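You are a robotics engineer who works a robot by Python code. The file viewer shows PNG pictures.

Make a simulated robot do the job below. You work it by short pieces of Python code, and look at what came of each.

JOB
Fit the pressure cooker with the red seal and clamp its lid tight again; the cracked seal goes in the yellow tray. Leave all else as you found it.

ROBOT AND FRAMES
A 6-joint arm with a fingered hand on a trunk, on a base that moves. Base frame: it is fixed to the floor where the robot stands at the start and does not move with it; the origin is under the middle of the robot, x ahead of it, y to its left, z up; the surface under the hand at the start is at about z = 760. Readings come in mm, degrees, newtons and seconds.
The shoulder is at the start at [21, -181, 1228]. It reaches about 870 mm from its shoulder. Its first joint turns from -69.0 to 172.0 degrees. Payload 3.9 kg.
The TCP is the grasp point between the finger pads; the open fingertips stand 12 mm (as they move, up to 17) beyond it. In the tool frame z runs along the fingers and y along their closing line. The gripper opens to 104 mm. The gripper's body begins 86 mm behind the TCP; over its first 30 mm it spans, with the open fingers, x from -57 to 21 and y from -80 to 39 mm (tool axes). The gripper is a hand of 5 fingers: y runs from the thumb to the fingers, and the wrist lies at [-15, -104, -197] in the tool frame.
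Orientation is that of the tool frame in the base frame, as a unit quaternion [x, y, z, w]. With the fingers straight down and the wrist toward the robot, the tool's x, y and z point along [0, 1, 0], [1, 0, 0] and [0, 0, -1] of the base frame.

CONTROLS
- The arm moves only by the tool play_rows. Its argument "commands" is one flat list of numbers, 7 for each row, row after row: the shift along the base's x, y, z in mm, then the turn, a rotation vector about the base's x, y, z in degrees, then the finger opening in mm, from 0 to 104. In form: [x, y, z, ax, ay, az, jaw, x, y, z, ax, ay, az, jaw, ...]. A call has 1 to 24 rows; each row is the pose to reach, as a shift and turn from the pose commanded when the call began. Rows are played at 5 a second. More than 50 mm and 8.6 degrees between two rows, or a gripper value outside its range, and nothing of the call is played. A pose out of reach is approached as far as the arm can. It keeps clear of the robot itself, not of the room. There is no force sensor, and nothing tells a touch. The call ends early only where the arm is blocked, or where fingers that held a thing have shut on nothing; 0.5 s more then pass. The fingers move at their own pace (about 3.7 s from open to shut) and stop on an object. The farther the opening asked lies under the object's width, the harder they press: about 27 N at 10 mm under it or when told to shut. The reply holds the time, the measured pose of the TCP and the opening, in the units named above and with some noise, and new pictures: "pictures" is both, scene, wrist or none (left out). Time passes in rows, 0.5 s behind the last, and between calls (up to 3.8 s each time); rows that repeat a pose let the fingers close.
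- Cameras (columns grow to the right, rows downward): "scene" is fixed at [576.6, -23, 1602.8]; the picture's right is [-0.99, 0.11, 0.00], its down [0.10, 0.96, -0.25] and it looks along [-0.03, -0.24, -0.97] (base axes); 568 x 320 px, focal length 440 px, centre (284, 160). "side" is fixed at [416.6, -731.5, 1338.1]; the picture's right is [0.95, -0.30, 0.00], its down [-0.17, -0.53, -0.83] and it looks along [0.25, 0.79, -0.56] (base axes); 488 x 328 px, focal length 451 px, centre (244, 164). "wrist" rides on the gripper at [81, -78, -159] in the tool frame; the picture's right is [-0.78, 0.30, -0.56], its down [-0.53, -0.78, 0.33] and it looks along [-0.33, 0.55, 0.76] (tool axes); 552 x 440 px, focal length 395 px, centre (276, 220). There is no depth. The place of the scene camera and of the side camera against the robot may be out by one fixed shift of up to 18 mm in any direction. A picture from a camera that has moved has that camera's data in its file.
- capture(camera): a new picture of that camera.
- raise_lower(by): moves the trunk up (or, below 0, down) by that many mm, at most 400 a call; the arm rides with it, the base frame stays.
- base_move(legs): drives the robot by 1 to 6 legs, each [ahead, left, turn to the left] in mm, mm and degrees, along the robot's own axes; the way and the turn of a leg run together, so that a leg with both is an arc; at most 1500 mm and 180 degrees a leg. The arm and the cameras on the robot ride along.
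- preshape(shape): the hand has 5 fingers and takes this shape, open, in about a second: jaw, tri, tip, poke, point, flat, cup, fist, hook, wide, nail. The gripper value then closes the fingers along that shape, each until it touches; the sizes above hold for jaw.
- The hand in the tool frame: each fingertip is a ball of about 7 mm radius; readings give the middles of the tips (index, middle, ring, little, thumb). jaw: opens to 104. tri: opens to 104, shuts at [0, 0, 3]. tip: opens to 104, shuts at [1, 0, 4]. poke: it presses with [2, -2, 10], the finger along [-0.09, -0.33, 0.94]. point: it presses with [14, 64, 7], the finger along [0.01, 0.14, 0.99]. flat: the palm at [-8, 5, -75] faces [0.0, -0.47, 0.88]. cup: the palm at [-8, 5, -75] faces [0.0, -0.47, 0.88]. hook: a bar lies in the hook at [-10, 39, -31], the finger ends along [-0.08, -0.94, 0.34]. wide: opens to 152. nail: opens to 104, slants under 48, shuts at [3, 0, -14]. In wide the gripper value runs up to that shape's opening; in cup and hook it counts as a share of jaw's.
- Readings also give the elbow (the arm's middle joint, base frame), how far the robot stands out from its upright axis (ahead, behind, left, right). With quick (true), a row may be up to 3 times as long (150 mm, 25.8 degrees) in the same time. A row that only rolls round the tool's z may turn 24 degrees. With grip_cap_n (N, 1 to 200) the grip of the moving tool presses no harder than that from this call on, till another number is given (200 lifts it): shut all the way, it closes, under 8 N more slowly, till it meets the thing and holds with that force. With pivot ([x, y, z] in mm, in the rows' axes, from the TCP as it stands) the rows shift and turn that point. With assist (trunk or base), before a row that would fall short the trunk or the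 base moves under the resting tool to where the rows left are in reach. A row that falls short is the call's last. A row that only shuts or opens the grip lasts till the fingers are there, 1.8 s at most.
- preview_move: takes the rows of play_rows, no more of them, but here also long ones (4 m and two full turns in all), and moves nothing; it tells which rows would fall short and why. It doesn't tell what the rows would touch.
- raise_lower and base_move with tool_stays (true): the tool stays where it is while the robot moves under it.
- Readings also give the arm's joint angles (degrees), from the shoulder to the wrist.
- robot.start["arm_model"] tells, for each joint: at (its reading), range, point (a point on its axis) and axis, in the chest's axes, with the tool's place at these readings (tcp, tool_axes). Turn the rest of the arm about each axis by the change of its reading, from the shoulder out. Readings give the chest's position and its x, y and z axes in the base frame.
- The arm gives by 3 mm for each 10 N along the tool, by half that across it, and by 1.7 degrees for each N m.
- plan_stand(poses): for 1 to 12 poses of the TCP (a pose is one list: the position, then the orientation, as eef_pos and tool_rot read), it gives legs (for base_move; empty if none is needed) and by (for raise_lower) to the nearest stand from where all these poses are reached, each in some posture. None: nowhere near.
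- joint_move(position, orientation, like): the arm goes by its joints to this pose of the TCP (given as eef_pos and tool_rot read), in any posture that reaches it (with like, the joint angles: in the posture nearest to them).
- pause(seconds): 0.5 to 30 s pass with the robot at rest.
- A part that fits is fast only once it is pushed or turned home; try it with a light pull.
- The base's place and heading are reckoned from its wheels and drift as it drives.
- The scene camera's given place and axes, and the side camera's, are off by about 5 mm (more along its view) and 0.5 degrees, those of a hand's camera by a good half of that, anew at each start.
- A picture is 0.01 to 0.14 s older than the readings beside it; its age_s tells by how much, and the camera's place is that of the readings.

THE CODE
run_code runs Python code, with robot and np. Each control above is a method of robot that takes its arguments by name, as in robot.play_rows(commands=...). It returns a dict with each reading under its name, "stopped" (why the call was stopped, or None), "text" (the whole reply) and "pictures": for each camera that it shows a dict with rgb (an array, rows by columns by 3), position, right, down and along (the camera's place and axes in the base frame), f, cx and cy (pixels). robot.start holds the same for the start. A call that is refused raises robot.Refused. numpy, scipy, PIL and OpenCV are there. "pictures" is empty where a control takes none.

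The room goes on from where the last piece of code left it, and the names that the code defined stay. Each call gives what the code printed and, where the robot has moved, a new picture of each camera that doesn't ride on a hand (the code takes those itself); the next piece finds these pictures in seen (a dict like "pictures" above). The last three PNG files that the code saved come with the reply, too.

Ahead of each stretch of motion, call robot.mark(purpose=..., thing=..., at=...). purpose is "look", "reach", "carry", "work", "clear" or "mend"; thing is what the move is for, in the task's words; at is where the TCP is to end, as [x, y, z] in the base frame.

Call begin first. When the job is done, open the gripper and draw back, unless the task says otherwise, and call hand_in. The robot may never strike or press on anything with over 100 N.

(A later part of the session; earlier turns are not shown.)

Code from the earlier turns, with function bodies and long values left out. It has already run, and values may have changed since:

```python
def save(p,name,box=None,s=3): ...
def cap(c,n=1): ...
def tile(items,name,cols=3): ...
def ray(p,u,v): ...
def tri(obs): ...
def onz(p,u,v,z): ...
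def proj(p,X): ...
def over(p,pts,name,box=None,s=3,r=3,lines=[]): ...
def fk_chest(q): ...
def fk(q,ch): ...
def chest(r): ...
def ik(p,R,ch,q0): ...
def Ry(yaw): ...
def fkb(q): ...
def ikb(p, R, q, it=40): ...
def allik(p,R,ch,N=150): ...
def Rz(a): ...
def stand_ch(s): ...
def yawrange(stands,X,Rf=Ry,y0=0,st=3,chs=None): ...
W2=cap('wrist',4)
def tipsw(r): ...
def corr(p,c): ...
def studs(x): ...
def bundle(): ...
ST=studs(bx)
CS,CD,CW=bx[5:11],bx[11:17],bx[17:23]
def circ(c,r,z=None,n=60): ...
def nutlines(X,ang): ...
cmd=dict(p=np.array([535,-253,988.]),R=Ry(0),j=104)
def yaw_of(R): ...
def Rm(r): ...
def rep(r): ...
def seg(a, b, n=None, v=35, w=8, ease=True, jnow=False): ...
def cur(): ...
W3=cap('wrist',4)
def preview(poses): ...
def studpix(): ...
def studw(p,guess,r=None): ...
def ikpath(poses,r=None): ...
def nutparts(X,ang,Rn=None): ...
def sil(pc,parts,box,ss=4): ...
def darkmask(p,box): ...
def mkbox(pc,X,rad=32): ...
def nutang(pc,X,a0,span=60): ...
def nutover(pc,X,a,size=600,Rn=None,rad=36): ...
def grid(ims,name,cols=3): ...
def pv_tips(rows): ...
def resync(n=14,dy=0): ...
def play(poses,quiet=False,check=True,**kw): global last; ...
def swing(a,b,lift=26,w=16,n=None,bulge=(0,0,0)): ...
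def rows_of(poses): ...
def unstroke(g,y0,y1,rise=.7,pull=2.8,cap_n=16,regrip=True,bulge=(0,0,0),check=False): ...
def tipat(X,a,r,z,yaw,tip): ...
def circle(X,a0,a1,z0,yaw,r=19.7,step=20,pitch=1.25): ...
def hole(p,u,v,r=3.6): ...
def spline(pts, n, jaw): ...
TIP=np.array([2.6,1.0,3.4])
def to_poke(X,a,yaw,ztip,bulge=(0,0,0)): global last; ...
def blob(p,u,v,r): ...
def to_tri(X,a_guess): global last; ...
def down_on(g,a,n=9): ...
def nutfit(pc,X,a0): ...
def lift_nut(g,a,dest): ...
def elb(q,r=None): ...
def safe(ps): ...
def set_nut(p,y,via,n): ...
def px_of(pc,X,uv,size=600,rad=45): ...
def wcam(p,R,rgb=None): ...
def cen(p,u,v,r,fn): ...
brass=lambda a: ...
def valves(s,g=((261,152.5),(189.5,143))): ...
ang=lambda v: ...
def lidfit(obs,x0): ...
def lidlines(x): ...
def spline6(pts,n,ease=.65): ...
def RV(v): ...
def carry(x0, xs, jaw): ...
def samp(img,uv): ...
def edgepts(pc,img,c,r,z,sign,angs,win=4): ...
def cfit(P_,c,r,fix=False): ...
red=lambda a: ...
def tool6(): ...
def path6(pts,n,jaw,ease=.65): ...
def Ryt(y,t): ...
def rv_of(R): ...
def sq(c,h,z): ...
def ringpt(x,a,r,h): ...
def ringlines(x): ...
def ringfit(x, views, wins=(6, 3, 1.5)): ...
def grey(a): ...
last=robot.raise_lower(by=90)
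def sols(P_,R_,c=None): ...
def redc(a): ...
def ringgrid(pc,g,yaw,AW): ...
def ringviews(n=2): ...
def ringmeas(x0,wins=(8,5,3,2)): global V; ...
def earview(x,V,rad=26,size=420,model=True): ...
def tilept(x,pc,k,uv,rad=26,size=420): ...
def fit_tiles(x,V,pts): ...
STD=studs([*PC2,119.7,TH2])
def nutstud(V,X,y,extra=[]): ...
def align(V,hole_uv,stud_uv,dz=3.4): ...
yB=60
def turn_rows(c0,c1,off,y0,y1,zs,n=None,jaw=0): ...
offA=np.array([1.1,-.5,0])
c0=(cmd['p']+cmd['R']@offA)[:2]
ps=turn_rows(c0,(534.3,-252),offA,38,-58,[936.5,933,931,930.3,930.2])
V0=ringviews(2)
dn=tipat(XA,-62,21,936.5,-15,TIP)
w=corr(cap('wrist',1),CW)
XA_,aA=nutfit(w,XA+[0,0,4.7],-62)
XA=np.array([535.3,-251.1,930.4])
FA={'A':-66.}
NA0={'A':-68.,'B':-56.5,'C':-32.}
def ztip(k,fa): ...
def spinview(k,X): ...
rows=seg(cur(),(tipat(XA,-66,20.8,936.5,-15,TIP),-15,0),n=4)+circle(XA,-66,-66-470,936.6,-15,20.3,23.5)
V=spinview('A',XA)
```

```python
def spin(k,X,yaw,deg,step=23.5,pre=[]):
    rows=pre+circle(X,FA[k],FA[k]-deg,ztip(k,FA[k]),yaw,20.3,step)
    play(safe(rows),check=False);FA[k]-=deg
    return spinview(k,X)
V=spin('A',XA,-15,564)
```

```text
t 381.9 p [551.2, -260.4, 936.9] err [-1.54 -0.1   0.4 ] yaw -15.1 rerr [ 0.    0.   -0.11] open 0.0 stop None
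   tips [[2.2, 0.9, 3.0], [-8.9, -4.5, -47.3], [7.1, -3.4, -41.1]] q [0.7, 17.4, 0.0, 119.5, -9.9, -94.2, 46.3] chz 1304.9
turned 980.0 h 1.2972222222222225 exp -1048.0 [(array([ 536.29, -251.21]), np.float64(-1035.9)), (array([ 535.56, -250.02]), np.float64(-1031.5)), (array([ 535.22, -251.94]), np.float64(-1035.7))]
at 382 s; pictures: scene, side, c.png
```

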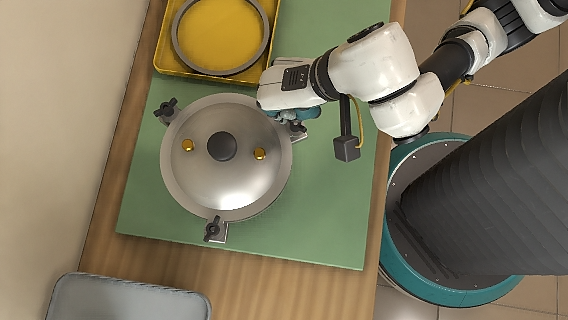

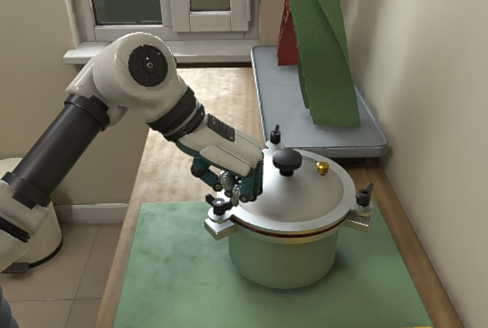

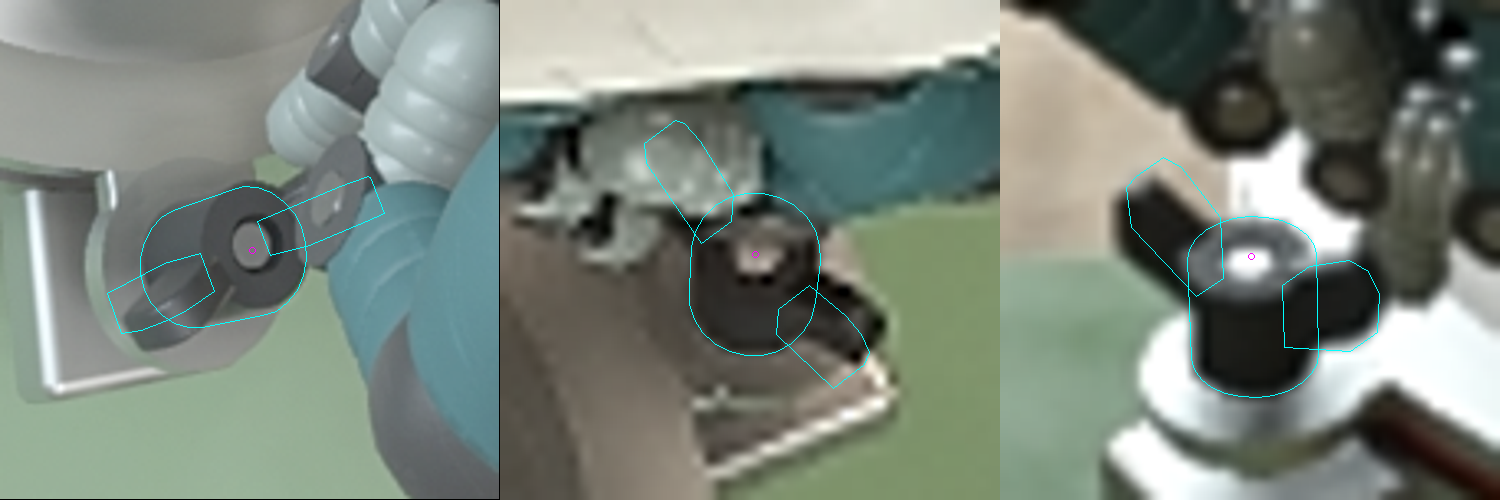

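```python
def hubview(pc,X,size=600,rad=13,g=.6,lines=[]):
    q=dict(pc);q['rgb']=(255*(q['rgb']/255.)**g).astype(np.uint8)
    b=mkbox(q,X,rad);return over(q,[],None,b,size/(b[2]-b[0]),lines=lines)
w=corr(cap('wrist',6),CW)
Xf,af=nutfit(w,XA+[0,0,1.3],44)
W2c=corr(W2,CW);W3c=corr(W3,CW)
print(ST)
X2,a2=nutfit(W2c,np.r_[ST[0][:2],930.4] if not isinstance(ST,dict) else ST['A'],-15);X3,a3=nutfit(W3c,X2,-15)
print(X2,a2,X3,a3)
for pc,X in((w,Xf),(W2c,X2),(W3c,X3)):
    b=mkbox(pc,X,13);s=600/(b[2]-b[0]);print((proj(pc,X-[0,0,1])-proj(pc,X))*s)
grid([hubview(w,Xf),hubview(W2c,X2),hubview(W3c,X3)],'c.png',3)
```

```text
{'A': array([ 531.66, -252.01,  930.37]), 'B': array([ 732.21, -304.61,  930.37]), 'C': array([ 677.48, -104.63,  930.37])}
[ 531.98 -251.94  930.37] -13.507626668272348 [ 532.14 -250.51  930.37] -11.919706727550833
[-11.75   3.28]
[-10.41   3.71]
[-12.92   4.84]
at 382 s; pictures: c.png
```

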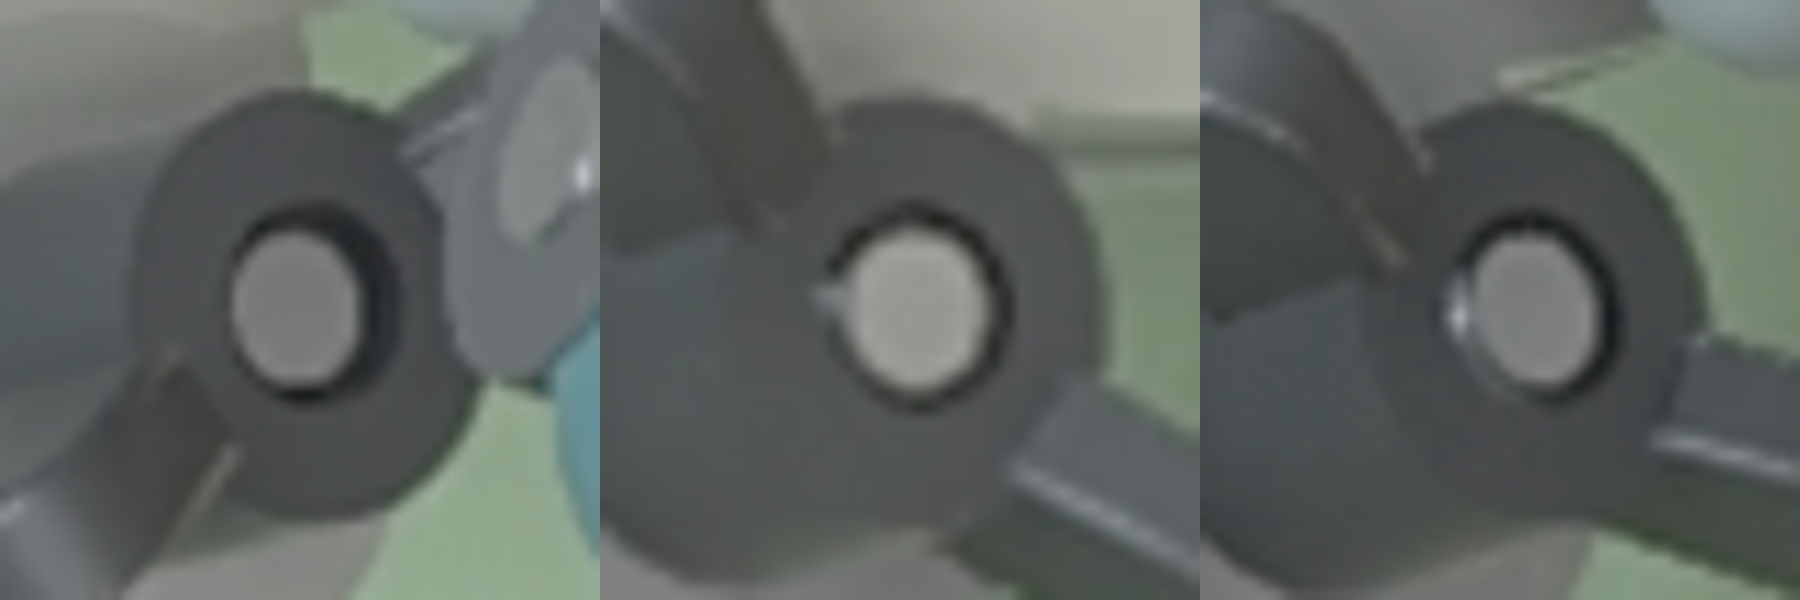

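```python
V=spin('A',XA,-15,220)
w=corr(cap('wrist',6),CW);Xf,af=nutfit(w,XA+[0,0,.8],FA['A']+58)
b=mkbox(w,Xf,13);print(af,(proj(w,Xf-[0,0,1])-proj(w,Xf))*600/(b[2]-b[0]))
grid([hubview(w,Xf),hubview(V[1],XA),hubview(V[2],XA)],'b.png',3)
```

```text
t 384.4 p [524.9, -234.9, 934.9] err [ 1.39  0.87 -0.83] yaw -15.1 rerr [-0.09 -0.07 -0.11] open 0.0 stop None
   tips [[3.4, -2.6, 2.3], [-8.9, -4.5, -47.3], [6.3, -2.4, -40.6]] q [0.3, 7.4, 0.0, 121.7, -19.0, -94.7, 40.9] chz 1304.9
turned 1200.0 h 0.5333333333333332 exp -1268.0 [(array([ 541.61, -255.85]), np.float64(-1241.2)), (array([ 535.69, -242.24]), np.float64(-1283.2)), (array([ 534.11, -251.7 ]), np.float64(-1262.7))]
-1251.1977954286751 [-13.83   5.32]
at 384 s; pictures: scene, side, c.png, b.png
```

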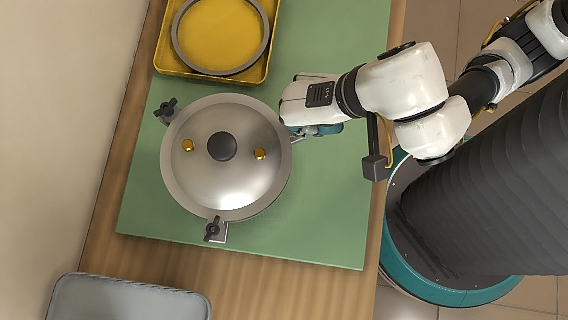

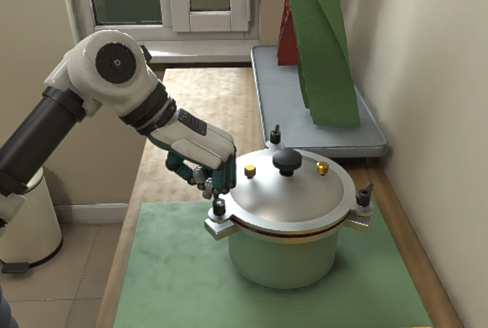

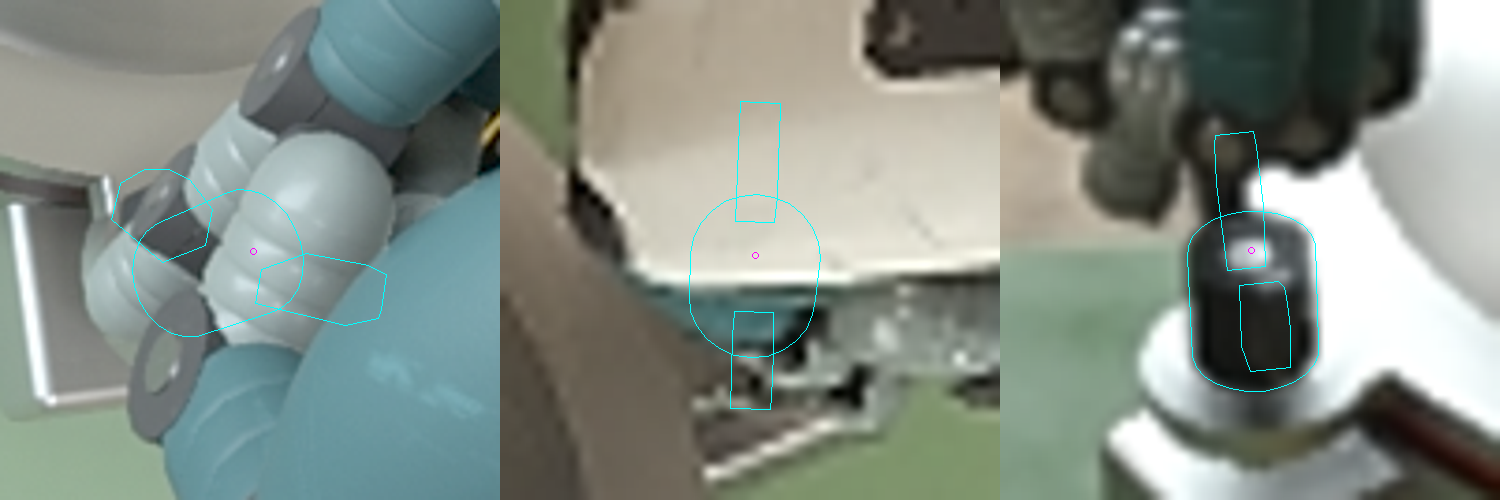

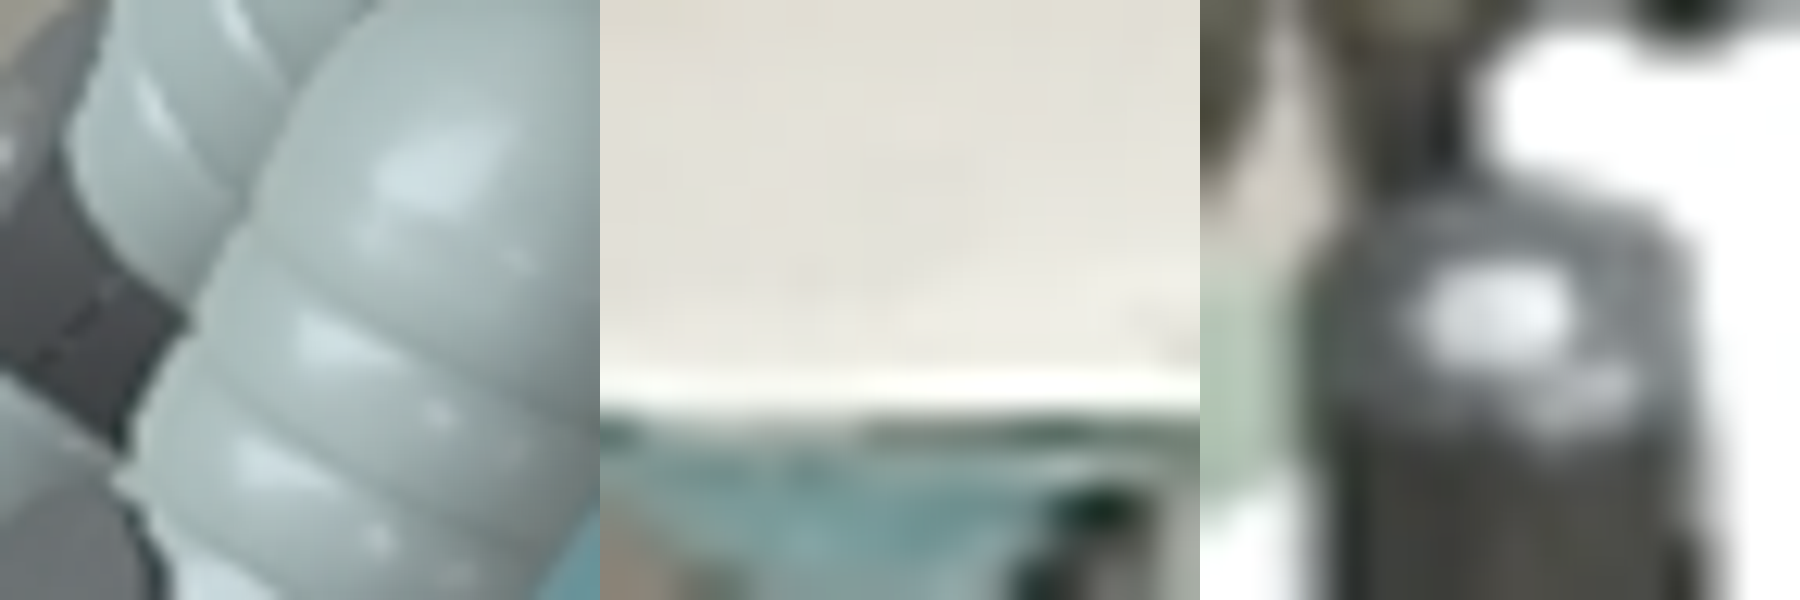

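```python
V=spin('A',XA,-15,100,step=20)
w=corr(cap('wrist',6),CW);Xf,af=nutfit(w,XA+[0,0,.5],FA['A']+62)
b=mkbox(w,Xf,13);print(af,(proj(w,Xf-[0,0,1])-proj(w,Xf))*600/(b[2]-b[0]))
grid([hubview(w,Xf),hubview(V[1],XA),hubview(V[2],XA)],'b.png',3)
```

```text
t 385.9 p [553.4, -246.6, 934.6] err [ 0.66 -0.19 -0.79] yaw -15.1 rerr [-0.09 -0.07 -0.11] open 0.0 stop None
   tips [[2.2, -0.2, 3.0], [-8.9, -4.5, -47.3], [6.3, -2.4, -40.6]] q [2.5, 13.5, 0.0, 117.8, -13.2, -93.9, 44.1] chz 1304.9
turned 1300.0 h 0.1861111111111109 exp -1368.0 [(array([ 536.72, -247.61]), np.float64(-1345.7)), (array([ 539.27, -250.69]), np.float64(-1322.2)), (array([ 536.41, -251.59]), np.float64(-1346.8))]
-1345.5877646871588 [-12.5    3.01]
at 386 s; pictures: scene, side, c.png, b.png
```

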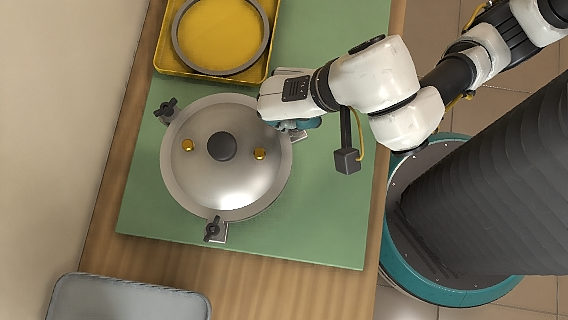

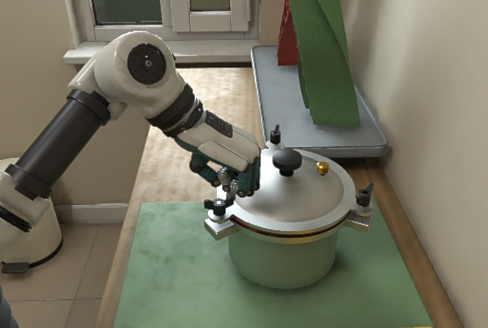

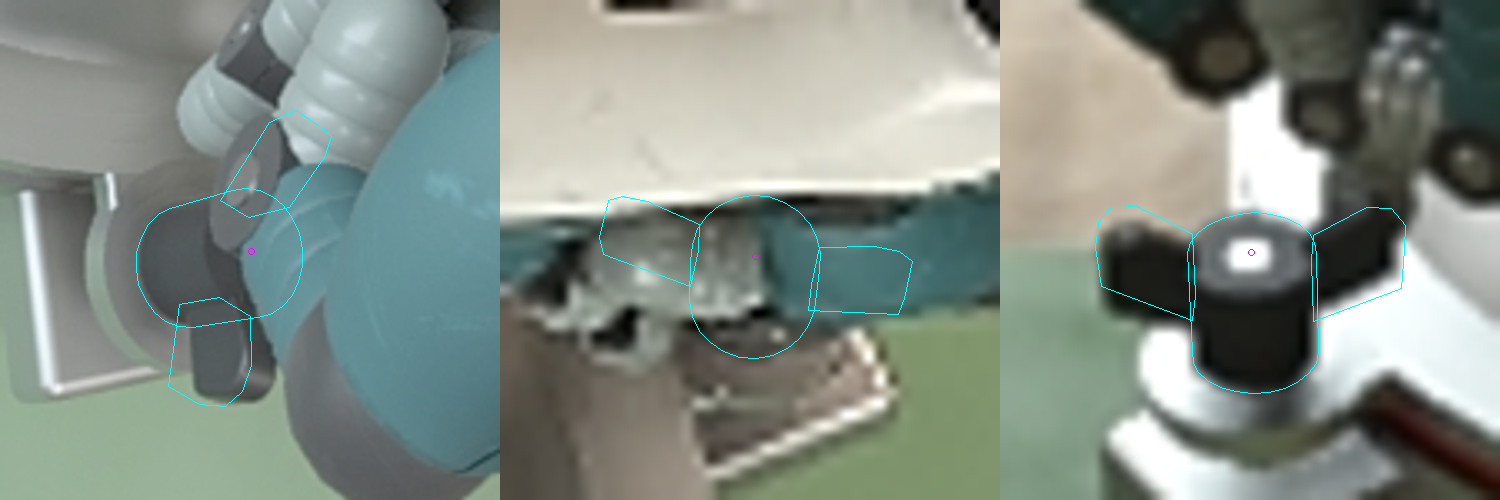

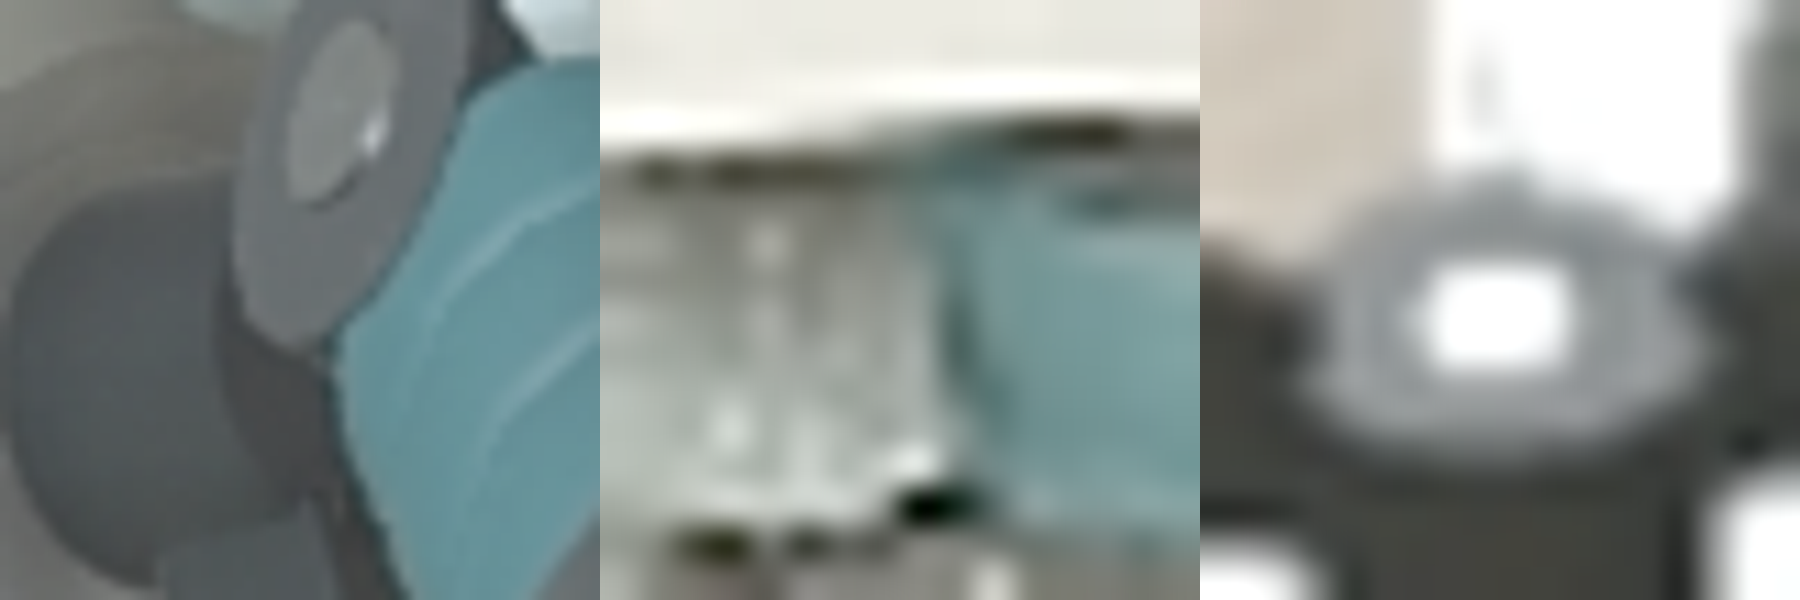

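```python
ANG={'A':94.}
XB_,aB=nutfit(V[1],STD['B']+[0,0,4.7],-56);print(XB_,aB, nutfit(V[1],STD['C']+[0,0,4.7],-32))
XB=np.r_[XB_[:2]+[-.3,.3],930.4];FA['B']=aB;NA0['B']=aB
dn=tipat(XB,aB,20.8,936.5,-10,TIP)
robot.mark(purpose='reach',thing='far wing nut',at=dn.tolist())
p0=cmd['p'].copy()
ps=path6([(p0+[-1,3,24],-15),((600,-275,982),-14),((710,-315,982),-11),(dn+[0,0,24],-10)],14,0)
play(safe(ps),check=False)
V=ringviews(2)
for pc in V: print(nutfit(pc,XB+[0,0,4.7],aB))
print('cmd frame',nutfit(wcam(cmd['p'],cmd['R'],V[0]['rgb']),XB+[0,0,4.7],aB))
print('A',nutfit(V[2],XA+[0,0,.5],94))
grid([nutover(pc,XB+[0,0,4.7],aB,size=500) for pc in V],'c.png',3)
```

```text
[ 736.97 -298.12  935.1 ] -56.319340732544866 (array([ 676.41, -100.2 ,  935.1 ]), np.float64(-32.006779857937985))
t 389.9 p [747.1, -317.2, 963.4] err [ 0.33  0.31 -0.5 ] yaw -10.3 rerr [ 0.13 -0.34 -0.3 ] open 0.0 stop None
   tips [[2.2, -0.2, 3.0], [-8.9, -4.5, -47.3], [7.5, -3.8, -40.2]] q [27.5, 31.3, 0.0, 80.7, 8.2, -78.0, 34.1] chz 1304.0
(array([ 736.57, -297.41,  935.1 ]), np.float64(-57.12524926755872))
(array([ 740.19, -301.57,  935.1 ]), np.float64(-36.278575311149524))
(array([ 738.18, -297.43,  935.1 ]), np.float64(-59.10898053463852))
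cmd frame (array([ 735.49, -296.15,  935.1 ]), np.float64(-56.42647209098246))
A (array([ 534.83, -253.25,  930.9 ]), np.float64(82.68442620896369))
at 390 s; pictures: scene, side, c.png
```

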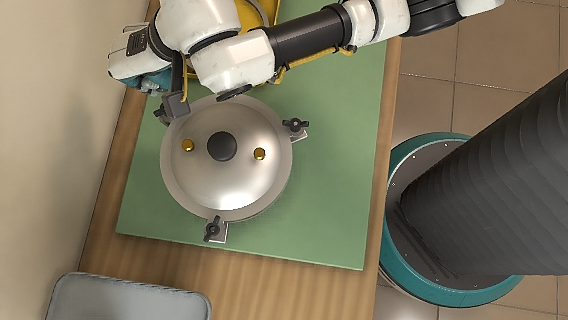

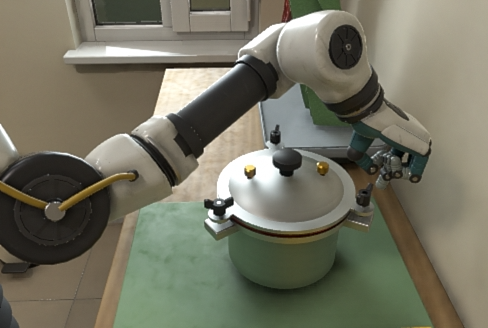

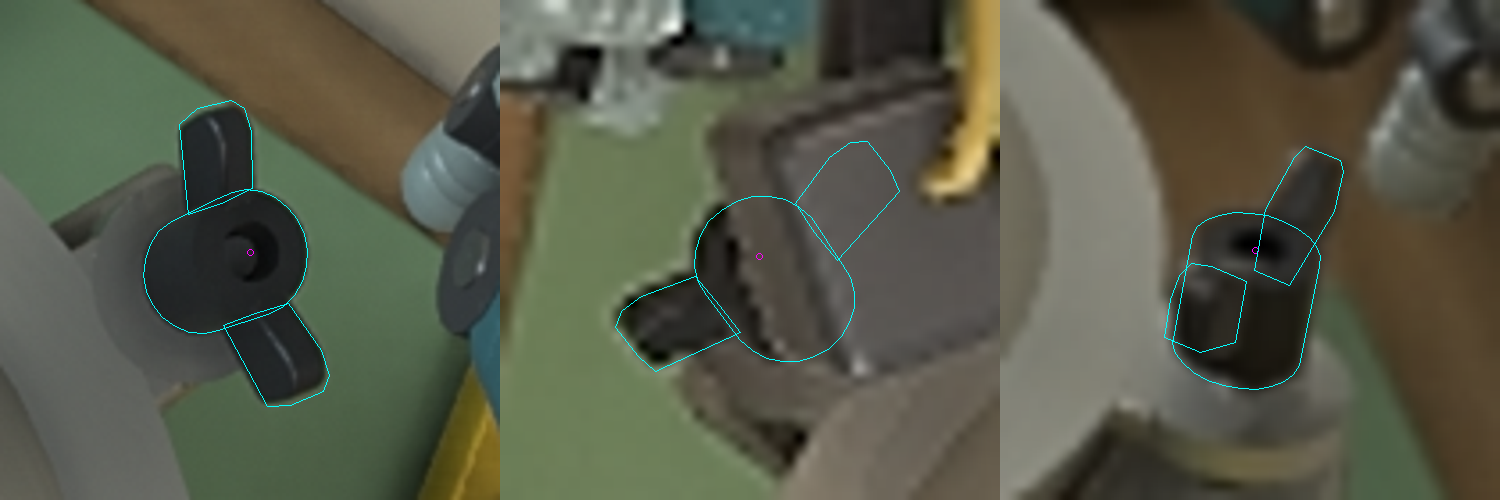

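```python
print('A',nutfit(V[1],XA+[0,0,.5],94))
XB=np.array([736.2,-297.2,930.4])
robot.mark(purpose='work',thing='far wing nut',at=tipat(XB,-30,20.3,933,-10,TIP).tolist())
rows=seg(cur(),(tipat(XB,FA['B'],20.8,936.5,-10,TIP),-10,0),n=3,ease=False)+circle(XB,FA['B'],FA['B']-492,936.6,-10,20.3,23.5)
play(safe(rows),check=False);FA['B']-=492
V=spinview('B',XB);Cn=nutfit(V[1],STD['C']+[0,0,4.7],-32)[0];print(Cn)
assert np.linalg.norm(Cn[:2]-[676.4,-100.2])<2
V=spin('B',XB,-10,564)
w=corr(cap('wrist',6),CW);Xf,af=nutfit(w,XB+[0,0,1.3],FA['B']+62)
b=mkbox(w,Xf,13);print(af,(proj(w,Xf-[0,0,1])-proj(w,Xf))*600/(b[2]-b[0]))
grid([hubview(w,Xf),hubview(V[2],XB)],'b.png',3)
```

```text
A (array([ 535.72, -251.41,  930.9 ]), np.float64(80.89532252837148))
t 395.1 p [714.9, -296.7, 937.5] err [ 0.22 -0.05 -0.79] yaw -10.3 rerr [ 0.13 -0.34 -0.3 ] open 0.0 stop None
   tips [[2.8, -2.4, 1.3], [-8.9, -4.5, -47.3], [5.9, -3.4, -41.0]] q [21.5, 28.4, 0.0, 86.7, 4.9, -78.4, 37.5] chz 1304.0
turned 440.00000000000006 h 3.1722222222222225 exp -496.3193407325449 [(array([ 731.08, -291.87]), np.float64(-481.1)), (array([ 736.75, -297.7 ]), np.float64(-488.7)), (array([ 739.01, -296.54]), np.float64(-506.2))]
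[ 676.7  -100.15  935.1 ]
t 400.6 p [752.2, -310.4, 936.8] err [0.28 0.04 0.39] yaw -10.3 rerr [ 0.13 -0.34 -0.3 ] open 0.0 stop None
   tips [[1.1, 1.2, 3.2], [-8.9, -4.5, -47.3], [5.9, -3.4, -41.0]] q [28.2, 28.8, 0.0, 75.7, 5.7, -73.6, 33.8] chz 1304.0
turned 1003.9999999999999 h 1.2138888888888895 exp -1060.3193407325448 [(array([ 736.97, -297.46]), np.float64(-1048.2)), (array([ 738.08, -301.82]), np.float64(-1046.8)), (array([ 737.3 , -299.76]), np.float64(-1049.3))]
-1048.0940220589255 [-11.48   3.65]
at 401 s; pictures: scene, side, c.png, b.png
```

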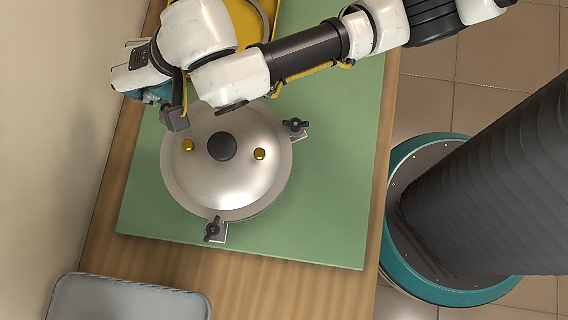

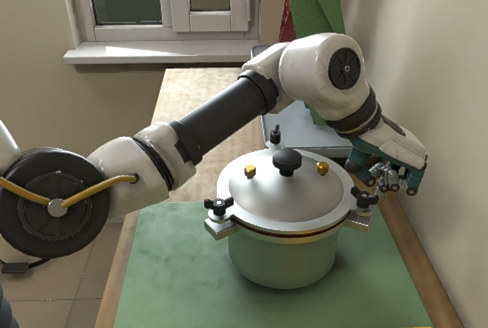

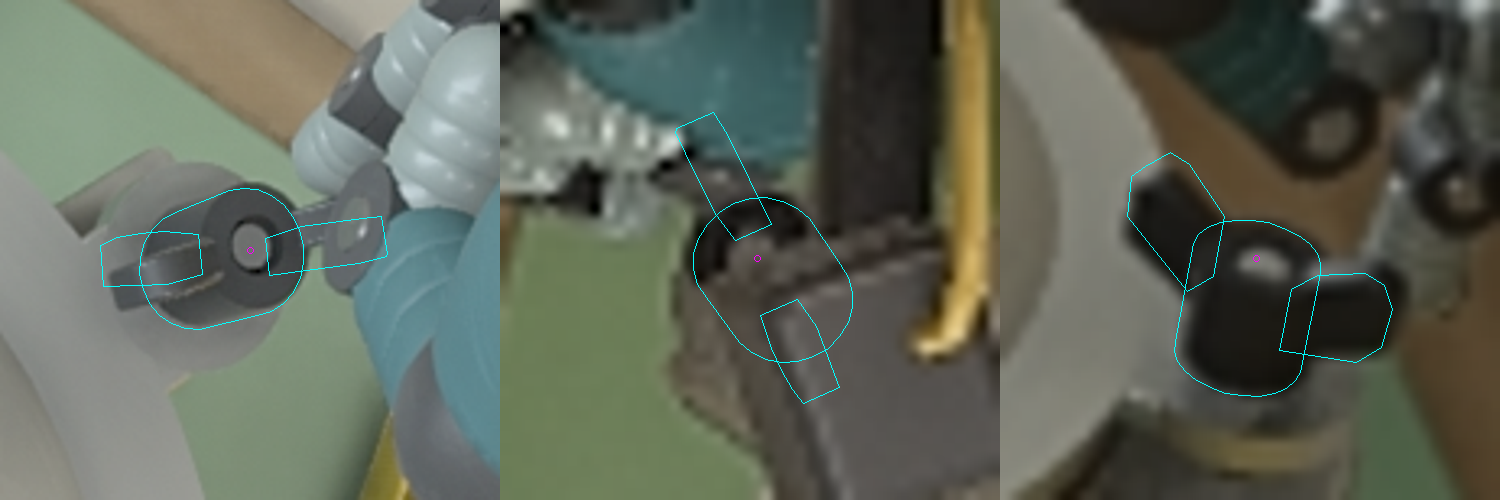

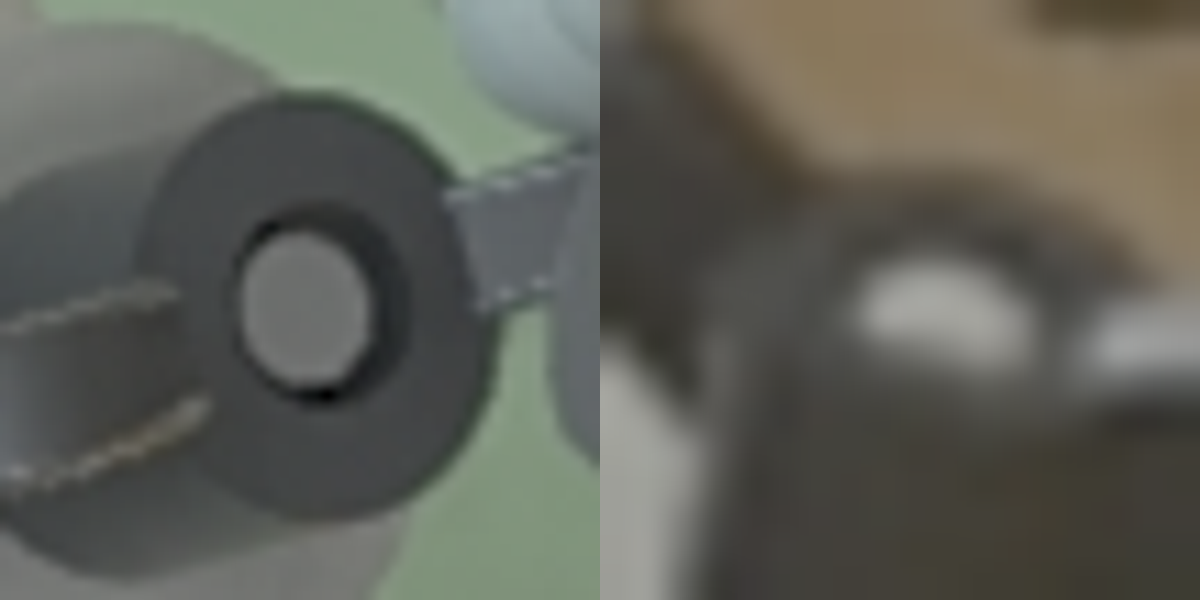

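```python
ANG['A']=81.
V=spin('B',XB,-10,332,step=22.5)
```

```text
t 404.1 p [754.1, -301.0, 935.0] err [-0.91  0.12 -0.26] yaw -10.3 rerr [ 0.21 -0.42 -0.3 ] open 0.0 stop None
   tips [[1.8, 2.0, 3.5], [-8.9, -4.5, -47.3], [6.8, -3.2, -41.3]] q [29.4, 27.3, 0.0, 74.3, 4.3, -73.2, 33.5] chz 1304.0
turned 1336.0 h 0.061111111111110894 exp -1392.3193407325448 [(array([ 736.72, -296.86]), np.float64(-1377.9)), (array([ 724.54, -304.21]), np.float64(-1289.0)), (array([ 737.23, -300.61]), np.float64(-1378.9))]
at 404 s; pictures: scene, side, c.png
```

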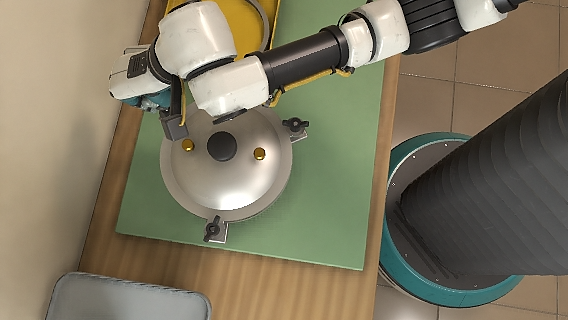

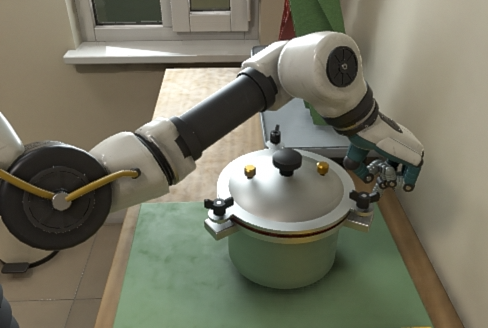

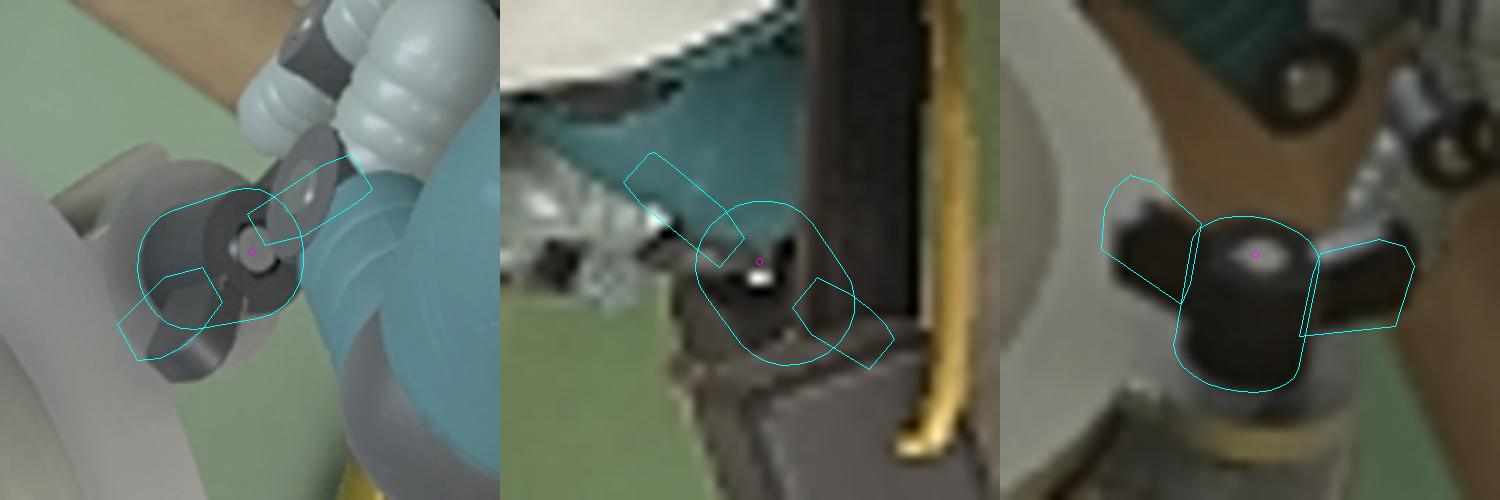

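```python
ANG['B']=62.
XC_,aC=nutfit(V[1],STD['C']+[0,0,4.7],-32);print(XC_,aC)
XC=np.r_[XC_[:2]+[-.4,0],930.4];FA['C']=aC;NA0['C']=aC
dn=tipat(XC,aC,20.8,936.5,15,TIP)
robot.mark(purpose='reach',thing='left wing nut',at=dn.tolist())
p0=cmd['p'].copy()
ps=path6([(p0+[1,6,24],-10),((748,-250,982),-4),((710,-145,982),11),(dn+[0,0,24],15)],14,0)
play(safe(ps),check=False)
V=ringviews(2)
for pc in V: print(nutfit(pc,XC+[0,0,4.7],aC))
print('cmd frame',nutfit(wcam(cmd['p'],cmd['R'],V[0]['rgb']),XC+[0,0,4.7],aC))
print('B',nutfit(V[1],XB+[0,0,.3],62))
grid([nutover(pc,XC+[0,0,4.7],aC,size=500) for pc in V],'c.png',3)
```

```text
[ 676.7  -100.15  935.1 ] -32.197351050743734
t 407.3 p [693.4, -115.2, 963.3] err [-0.21 -1.2  -0.6 ] yaw 14.5 rerr [-0.16 -0.02 -0.46] open 0.0 stop None
   tips [[2.9, 0.7, 3.0], [-8.9, -4.5, -47.3], [6.8, -3.2, -41.3]] q [32.3, 7.6, 0.0, 85.0, -2.0, -81.0, 13.3] chz 1304.0
(array([ 677.44, -100.28,  935.1 ]), np.float64(-32.054188707915685))
(array([ 676.46, -100.33,  935.1 ]), np.float64(-32.674970527921445))
(array([ 676.1, -101. ,  935.1]), np.float64(-29.93429154372962))
cmd frame (array([674.39, -99.11, 935.1 ]), np.float64(-31.851470228339394))
B (array([ 736.79, -297.73,  930.7 ]), np.float64(61.93745987824239))
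at 407 s; pictures: scene, side, c.png
```

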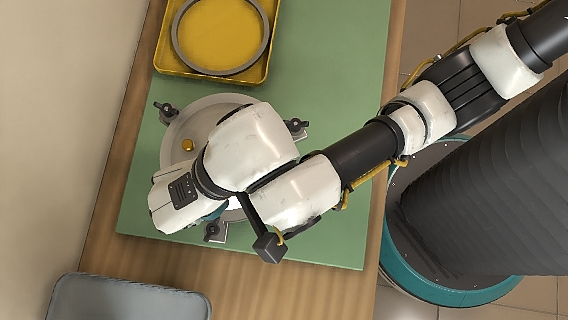

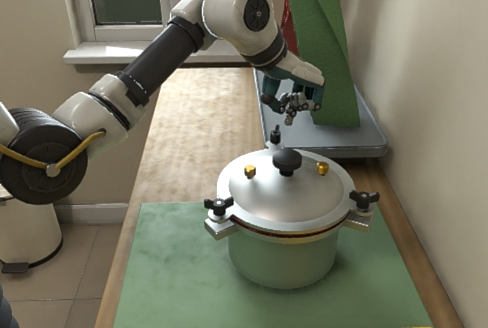

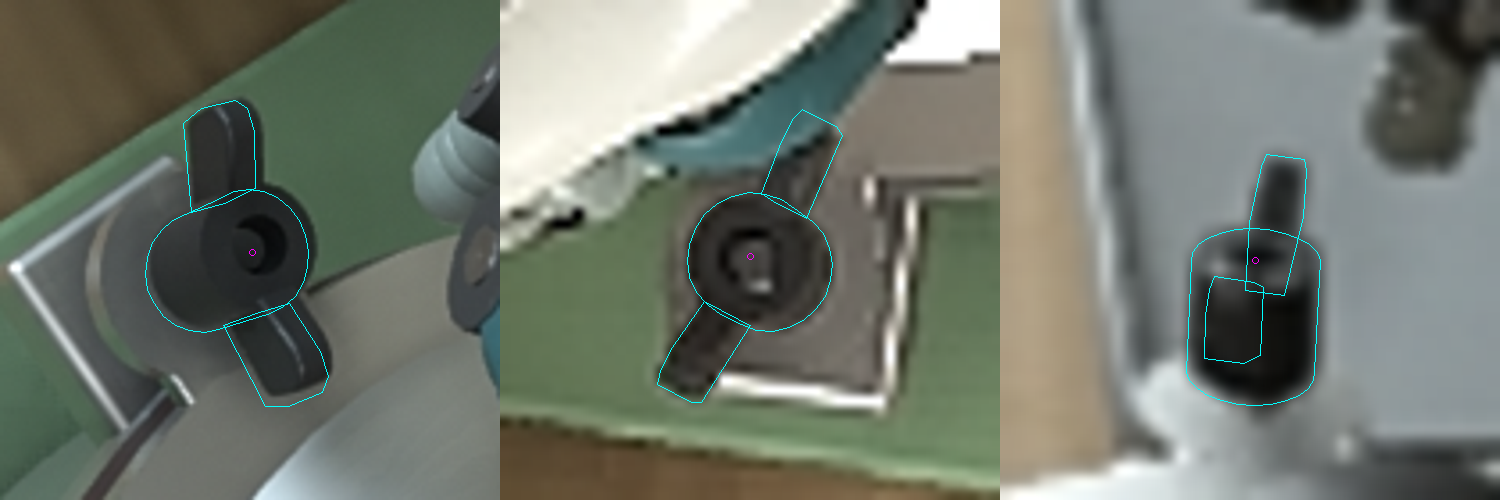

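```python
XC=np.array([675.6,-99.8,930.4])
robot.mark(purpose='work',thing='left wing nut',at=tipat(XC,-8,20.3,933,15,TIP).tolist())
rows=seg(cur(),(tipat(XC,FA['C'],20.8,936.5,15,TIP),15,0),n=3,ease=False)+circle(XC,FA['C'],FA['C']-492,936.6,15,20.3,23.5)
play(safe(rows),check=False);FA['C']-=492
V=spinview('C',XC);Cn=nutfit(V[1],XB+[0,0,.3],62)[0];print(Cn)
assert np.linalg.norm(Cn[:2]-[736.8,-297.7])<2
V=spin('C',XC,15,564)
w=corr(cap('wrist',6),CW);Xf,af=nutfit(w,XC+[0,0,1.3],FA['C']+62)
b=mkbox(w,Xf,13);print(af,(proj(w,Xf-[0,0,1])-proj(w,Xf))*600/(b[2]-b[0]))
grid([hubview(w,Xf),hubview(V[2],XC)],'b.png',3)
```

```text
t 412.6 p [655.1, -106.4, 937.8] err [-0.67  1.7  -0.49] yaw 14.5 rerr [-0.07 -0.09 -0.46] open 0.0 stop None
   tips [[2.0, -0.1, 3.1], [-8.9, -4.5, -47.3], [6.8, -3.2, -41.3]] q [25.6, 4.2, 0.0, 91.2, -5.4, -80.5, 14.1] chz 1304.0
turned 439.99999999999994 h 3.1722222222222225 exp -472.1973510507437 [(array([674.93, -99.47]), np.float64(-472.6)), (array([609.24, -67.65]), np.float64(-474.2)), (array([675.92, -99.36]), np.float64(-493.0))]
[ 736.68 -297.67  930.7 ]
t 417.9 p [696.1, -105.2, 935.8] err [ 0.7   0.26 -0.61] yaw 14.5 rerr [-0.07 -0.09 -0.46] open 0.0 stop None
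   tips [[2.4, 1.1, 3.1], [-8.9, -4.5, -47.3], [6.1, -3.3, -41.2]] q [31.9, 6.2, 0.0, 80.5, -3.4, -76.0, 13.8] chz 1304.0
turned 1004.0 h 1.2138888888888895 exp -1036.1973510507437 [(array([675.8 , -99.62]), np.float64(-1021.9)), (array([675.39, -98.78]), np.float64(-1021.1)), (array([ 678.05, -100.56]), np.float64(-1009.2))]
-1022.1137010952361 [-11.59   3.53]
at 418 s; pictures: scene, side, c.png, b.png
```

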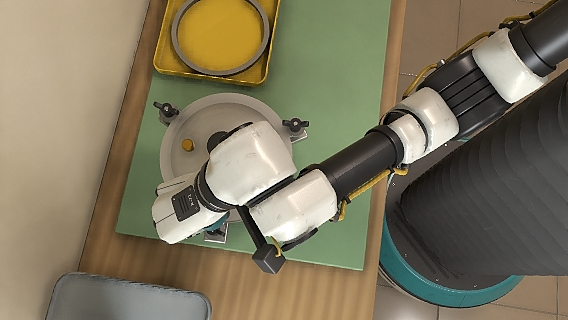

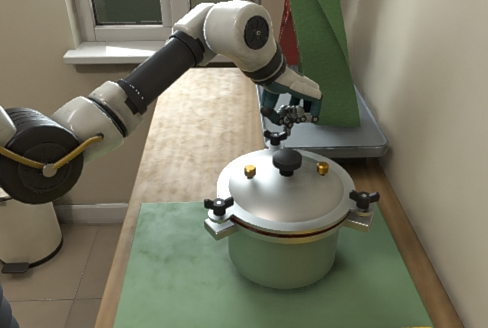

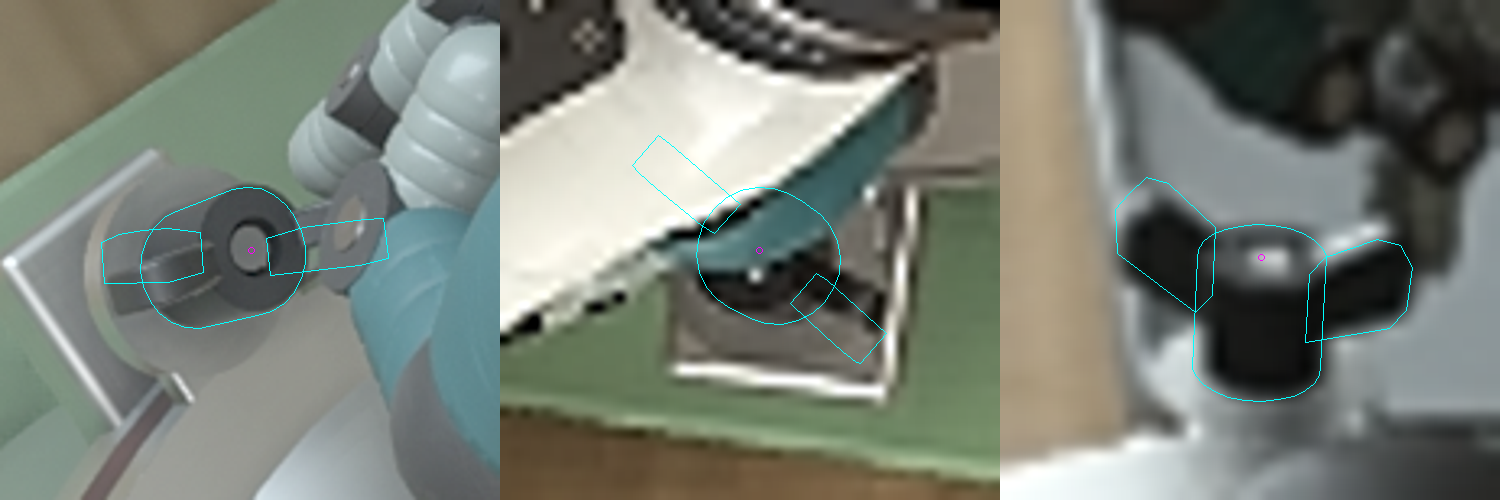

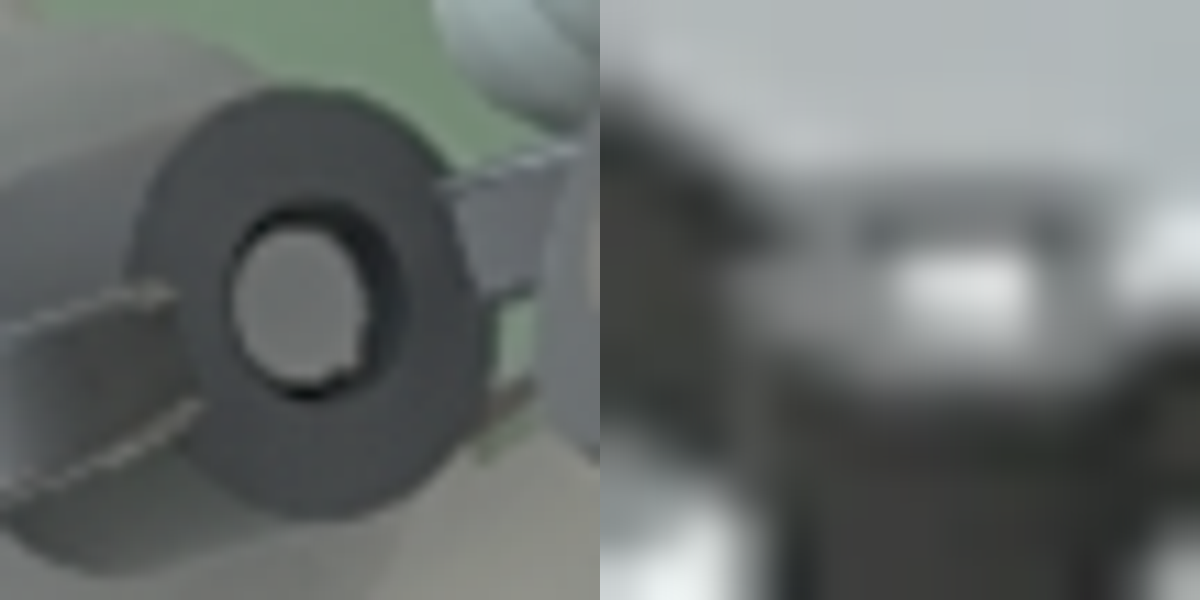

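```python
V=spin('C',XC,15,345,step=23)
aC=FA['C']+66+1440
gC=np.array([675.6,-100.2,928.])
robot.mark(purpose='reach',thing='left wing nut',at=gC.tolist())
p0=cmd['p'].copy()
ps=path6([(p0+[0,6,22],17),(gC+[4,2,46],aC-15)],7,0)
play(safe(ps),check=False,quick=True)
last=robot.preshape(shape='tri');cmd['j']=104
V=ringviews(4)
for pc in V: print(nutfit(pc,XC+[0,0,.3],aC))
print('cmd frame',nutfit(wcam(cmd['p'],cmd['R'],V[0]['rgb']),XC+[0,0,.3],aC))
Xf,af=nutfit(V[0],XC+[0,0,.3],aC)
b=mkbox(V[0],Xf,13);print(af,(proj(V[0],Xf-[0,0,1])-proj(V[0],Xf))*600/(b[2]-b[0]))
grid([hubview(V[0],Xf),nutover(V[0],Xf,af),nutover(V[2],Xf,af)],'b.png',3)
```

```text
t 421.3 p [694.4, -99.7, 934.7] err [-1.06  0.47 -0.52] yaw 14.5 rerr [-0.07 -0.09 -0.46] open 0.0 stop None
   tips [[1.1, 1.6, 4.2], [-8.9, -4.5, -47.3], [7.1, -2.9, -40.8]] q [32.1, 5.4, 0.0, 79.9, -4.2, -75.7, 13.9] chz 1304.0
turned 1349.0 h 0.0159722222222225 exp -1381.1973510507437 [(array([ 675.95, -101.53]), np.float64(-1363.5)), (array([671.5 , -97.09]), np.float64(-1353.0)), (array([ 677.73, -101.38]), np.float64(-1358.1))]
t 423.1 p [678.4, -97.2, 973.6] err [-1.2  1.  -0.4] yaw 58.0 rerr [ 0.19 -0.17  0.15] open 0.0 stop None
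   tips [[2.0, 1.3, 2.5], [-8.9, -4.5, -47.3], [7.1, -2.9, -40.8]] q [35.6, 15.9, 0.0, 84.8, 32.1, -86.7, -25.2] chz 1304.5
(array([ 676.97, -101.54,  930.7 ]), np.float64(75.72962118672595))
(array([ 676.17, -100.13,  930.7 ]), np.float64(75.98118797246161))
(array([ 676.98, -102.29,  930.7 ]), np.float64(75.70052050460649))
cmd frame (array([ 673.99, -102.97,  930.7 ]), np.float64(75.92586683942906))
75.72962118672595 [-11.1    3.87]
at 424 s; pictures: scene, side, c.png, b.png
```

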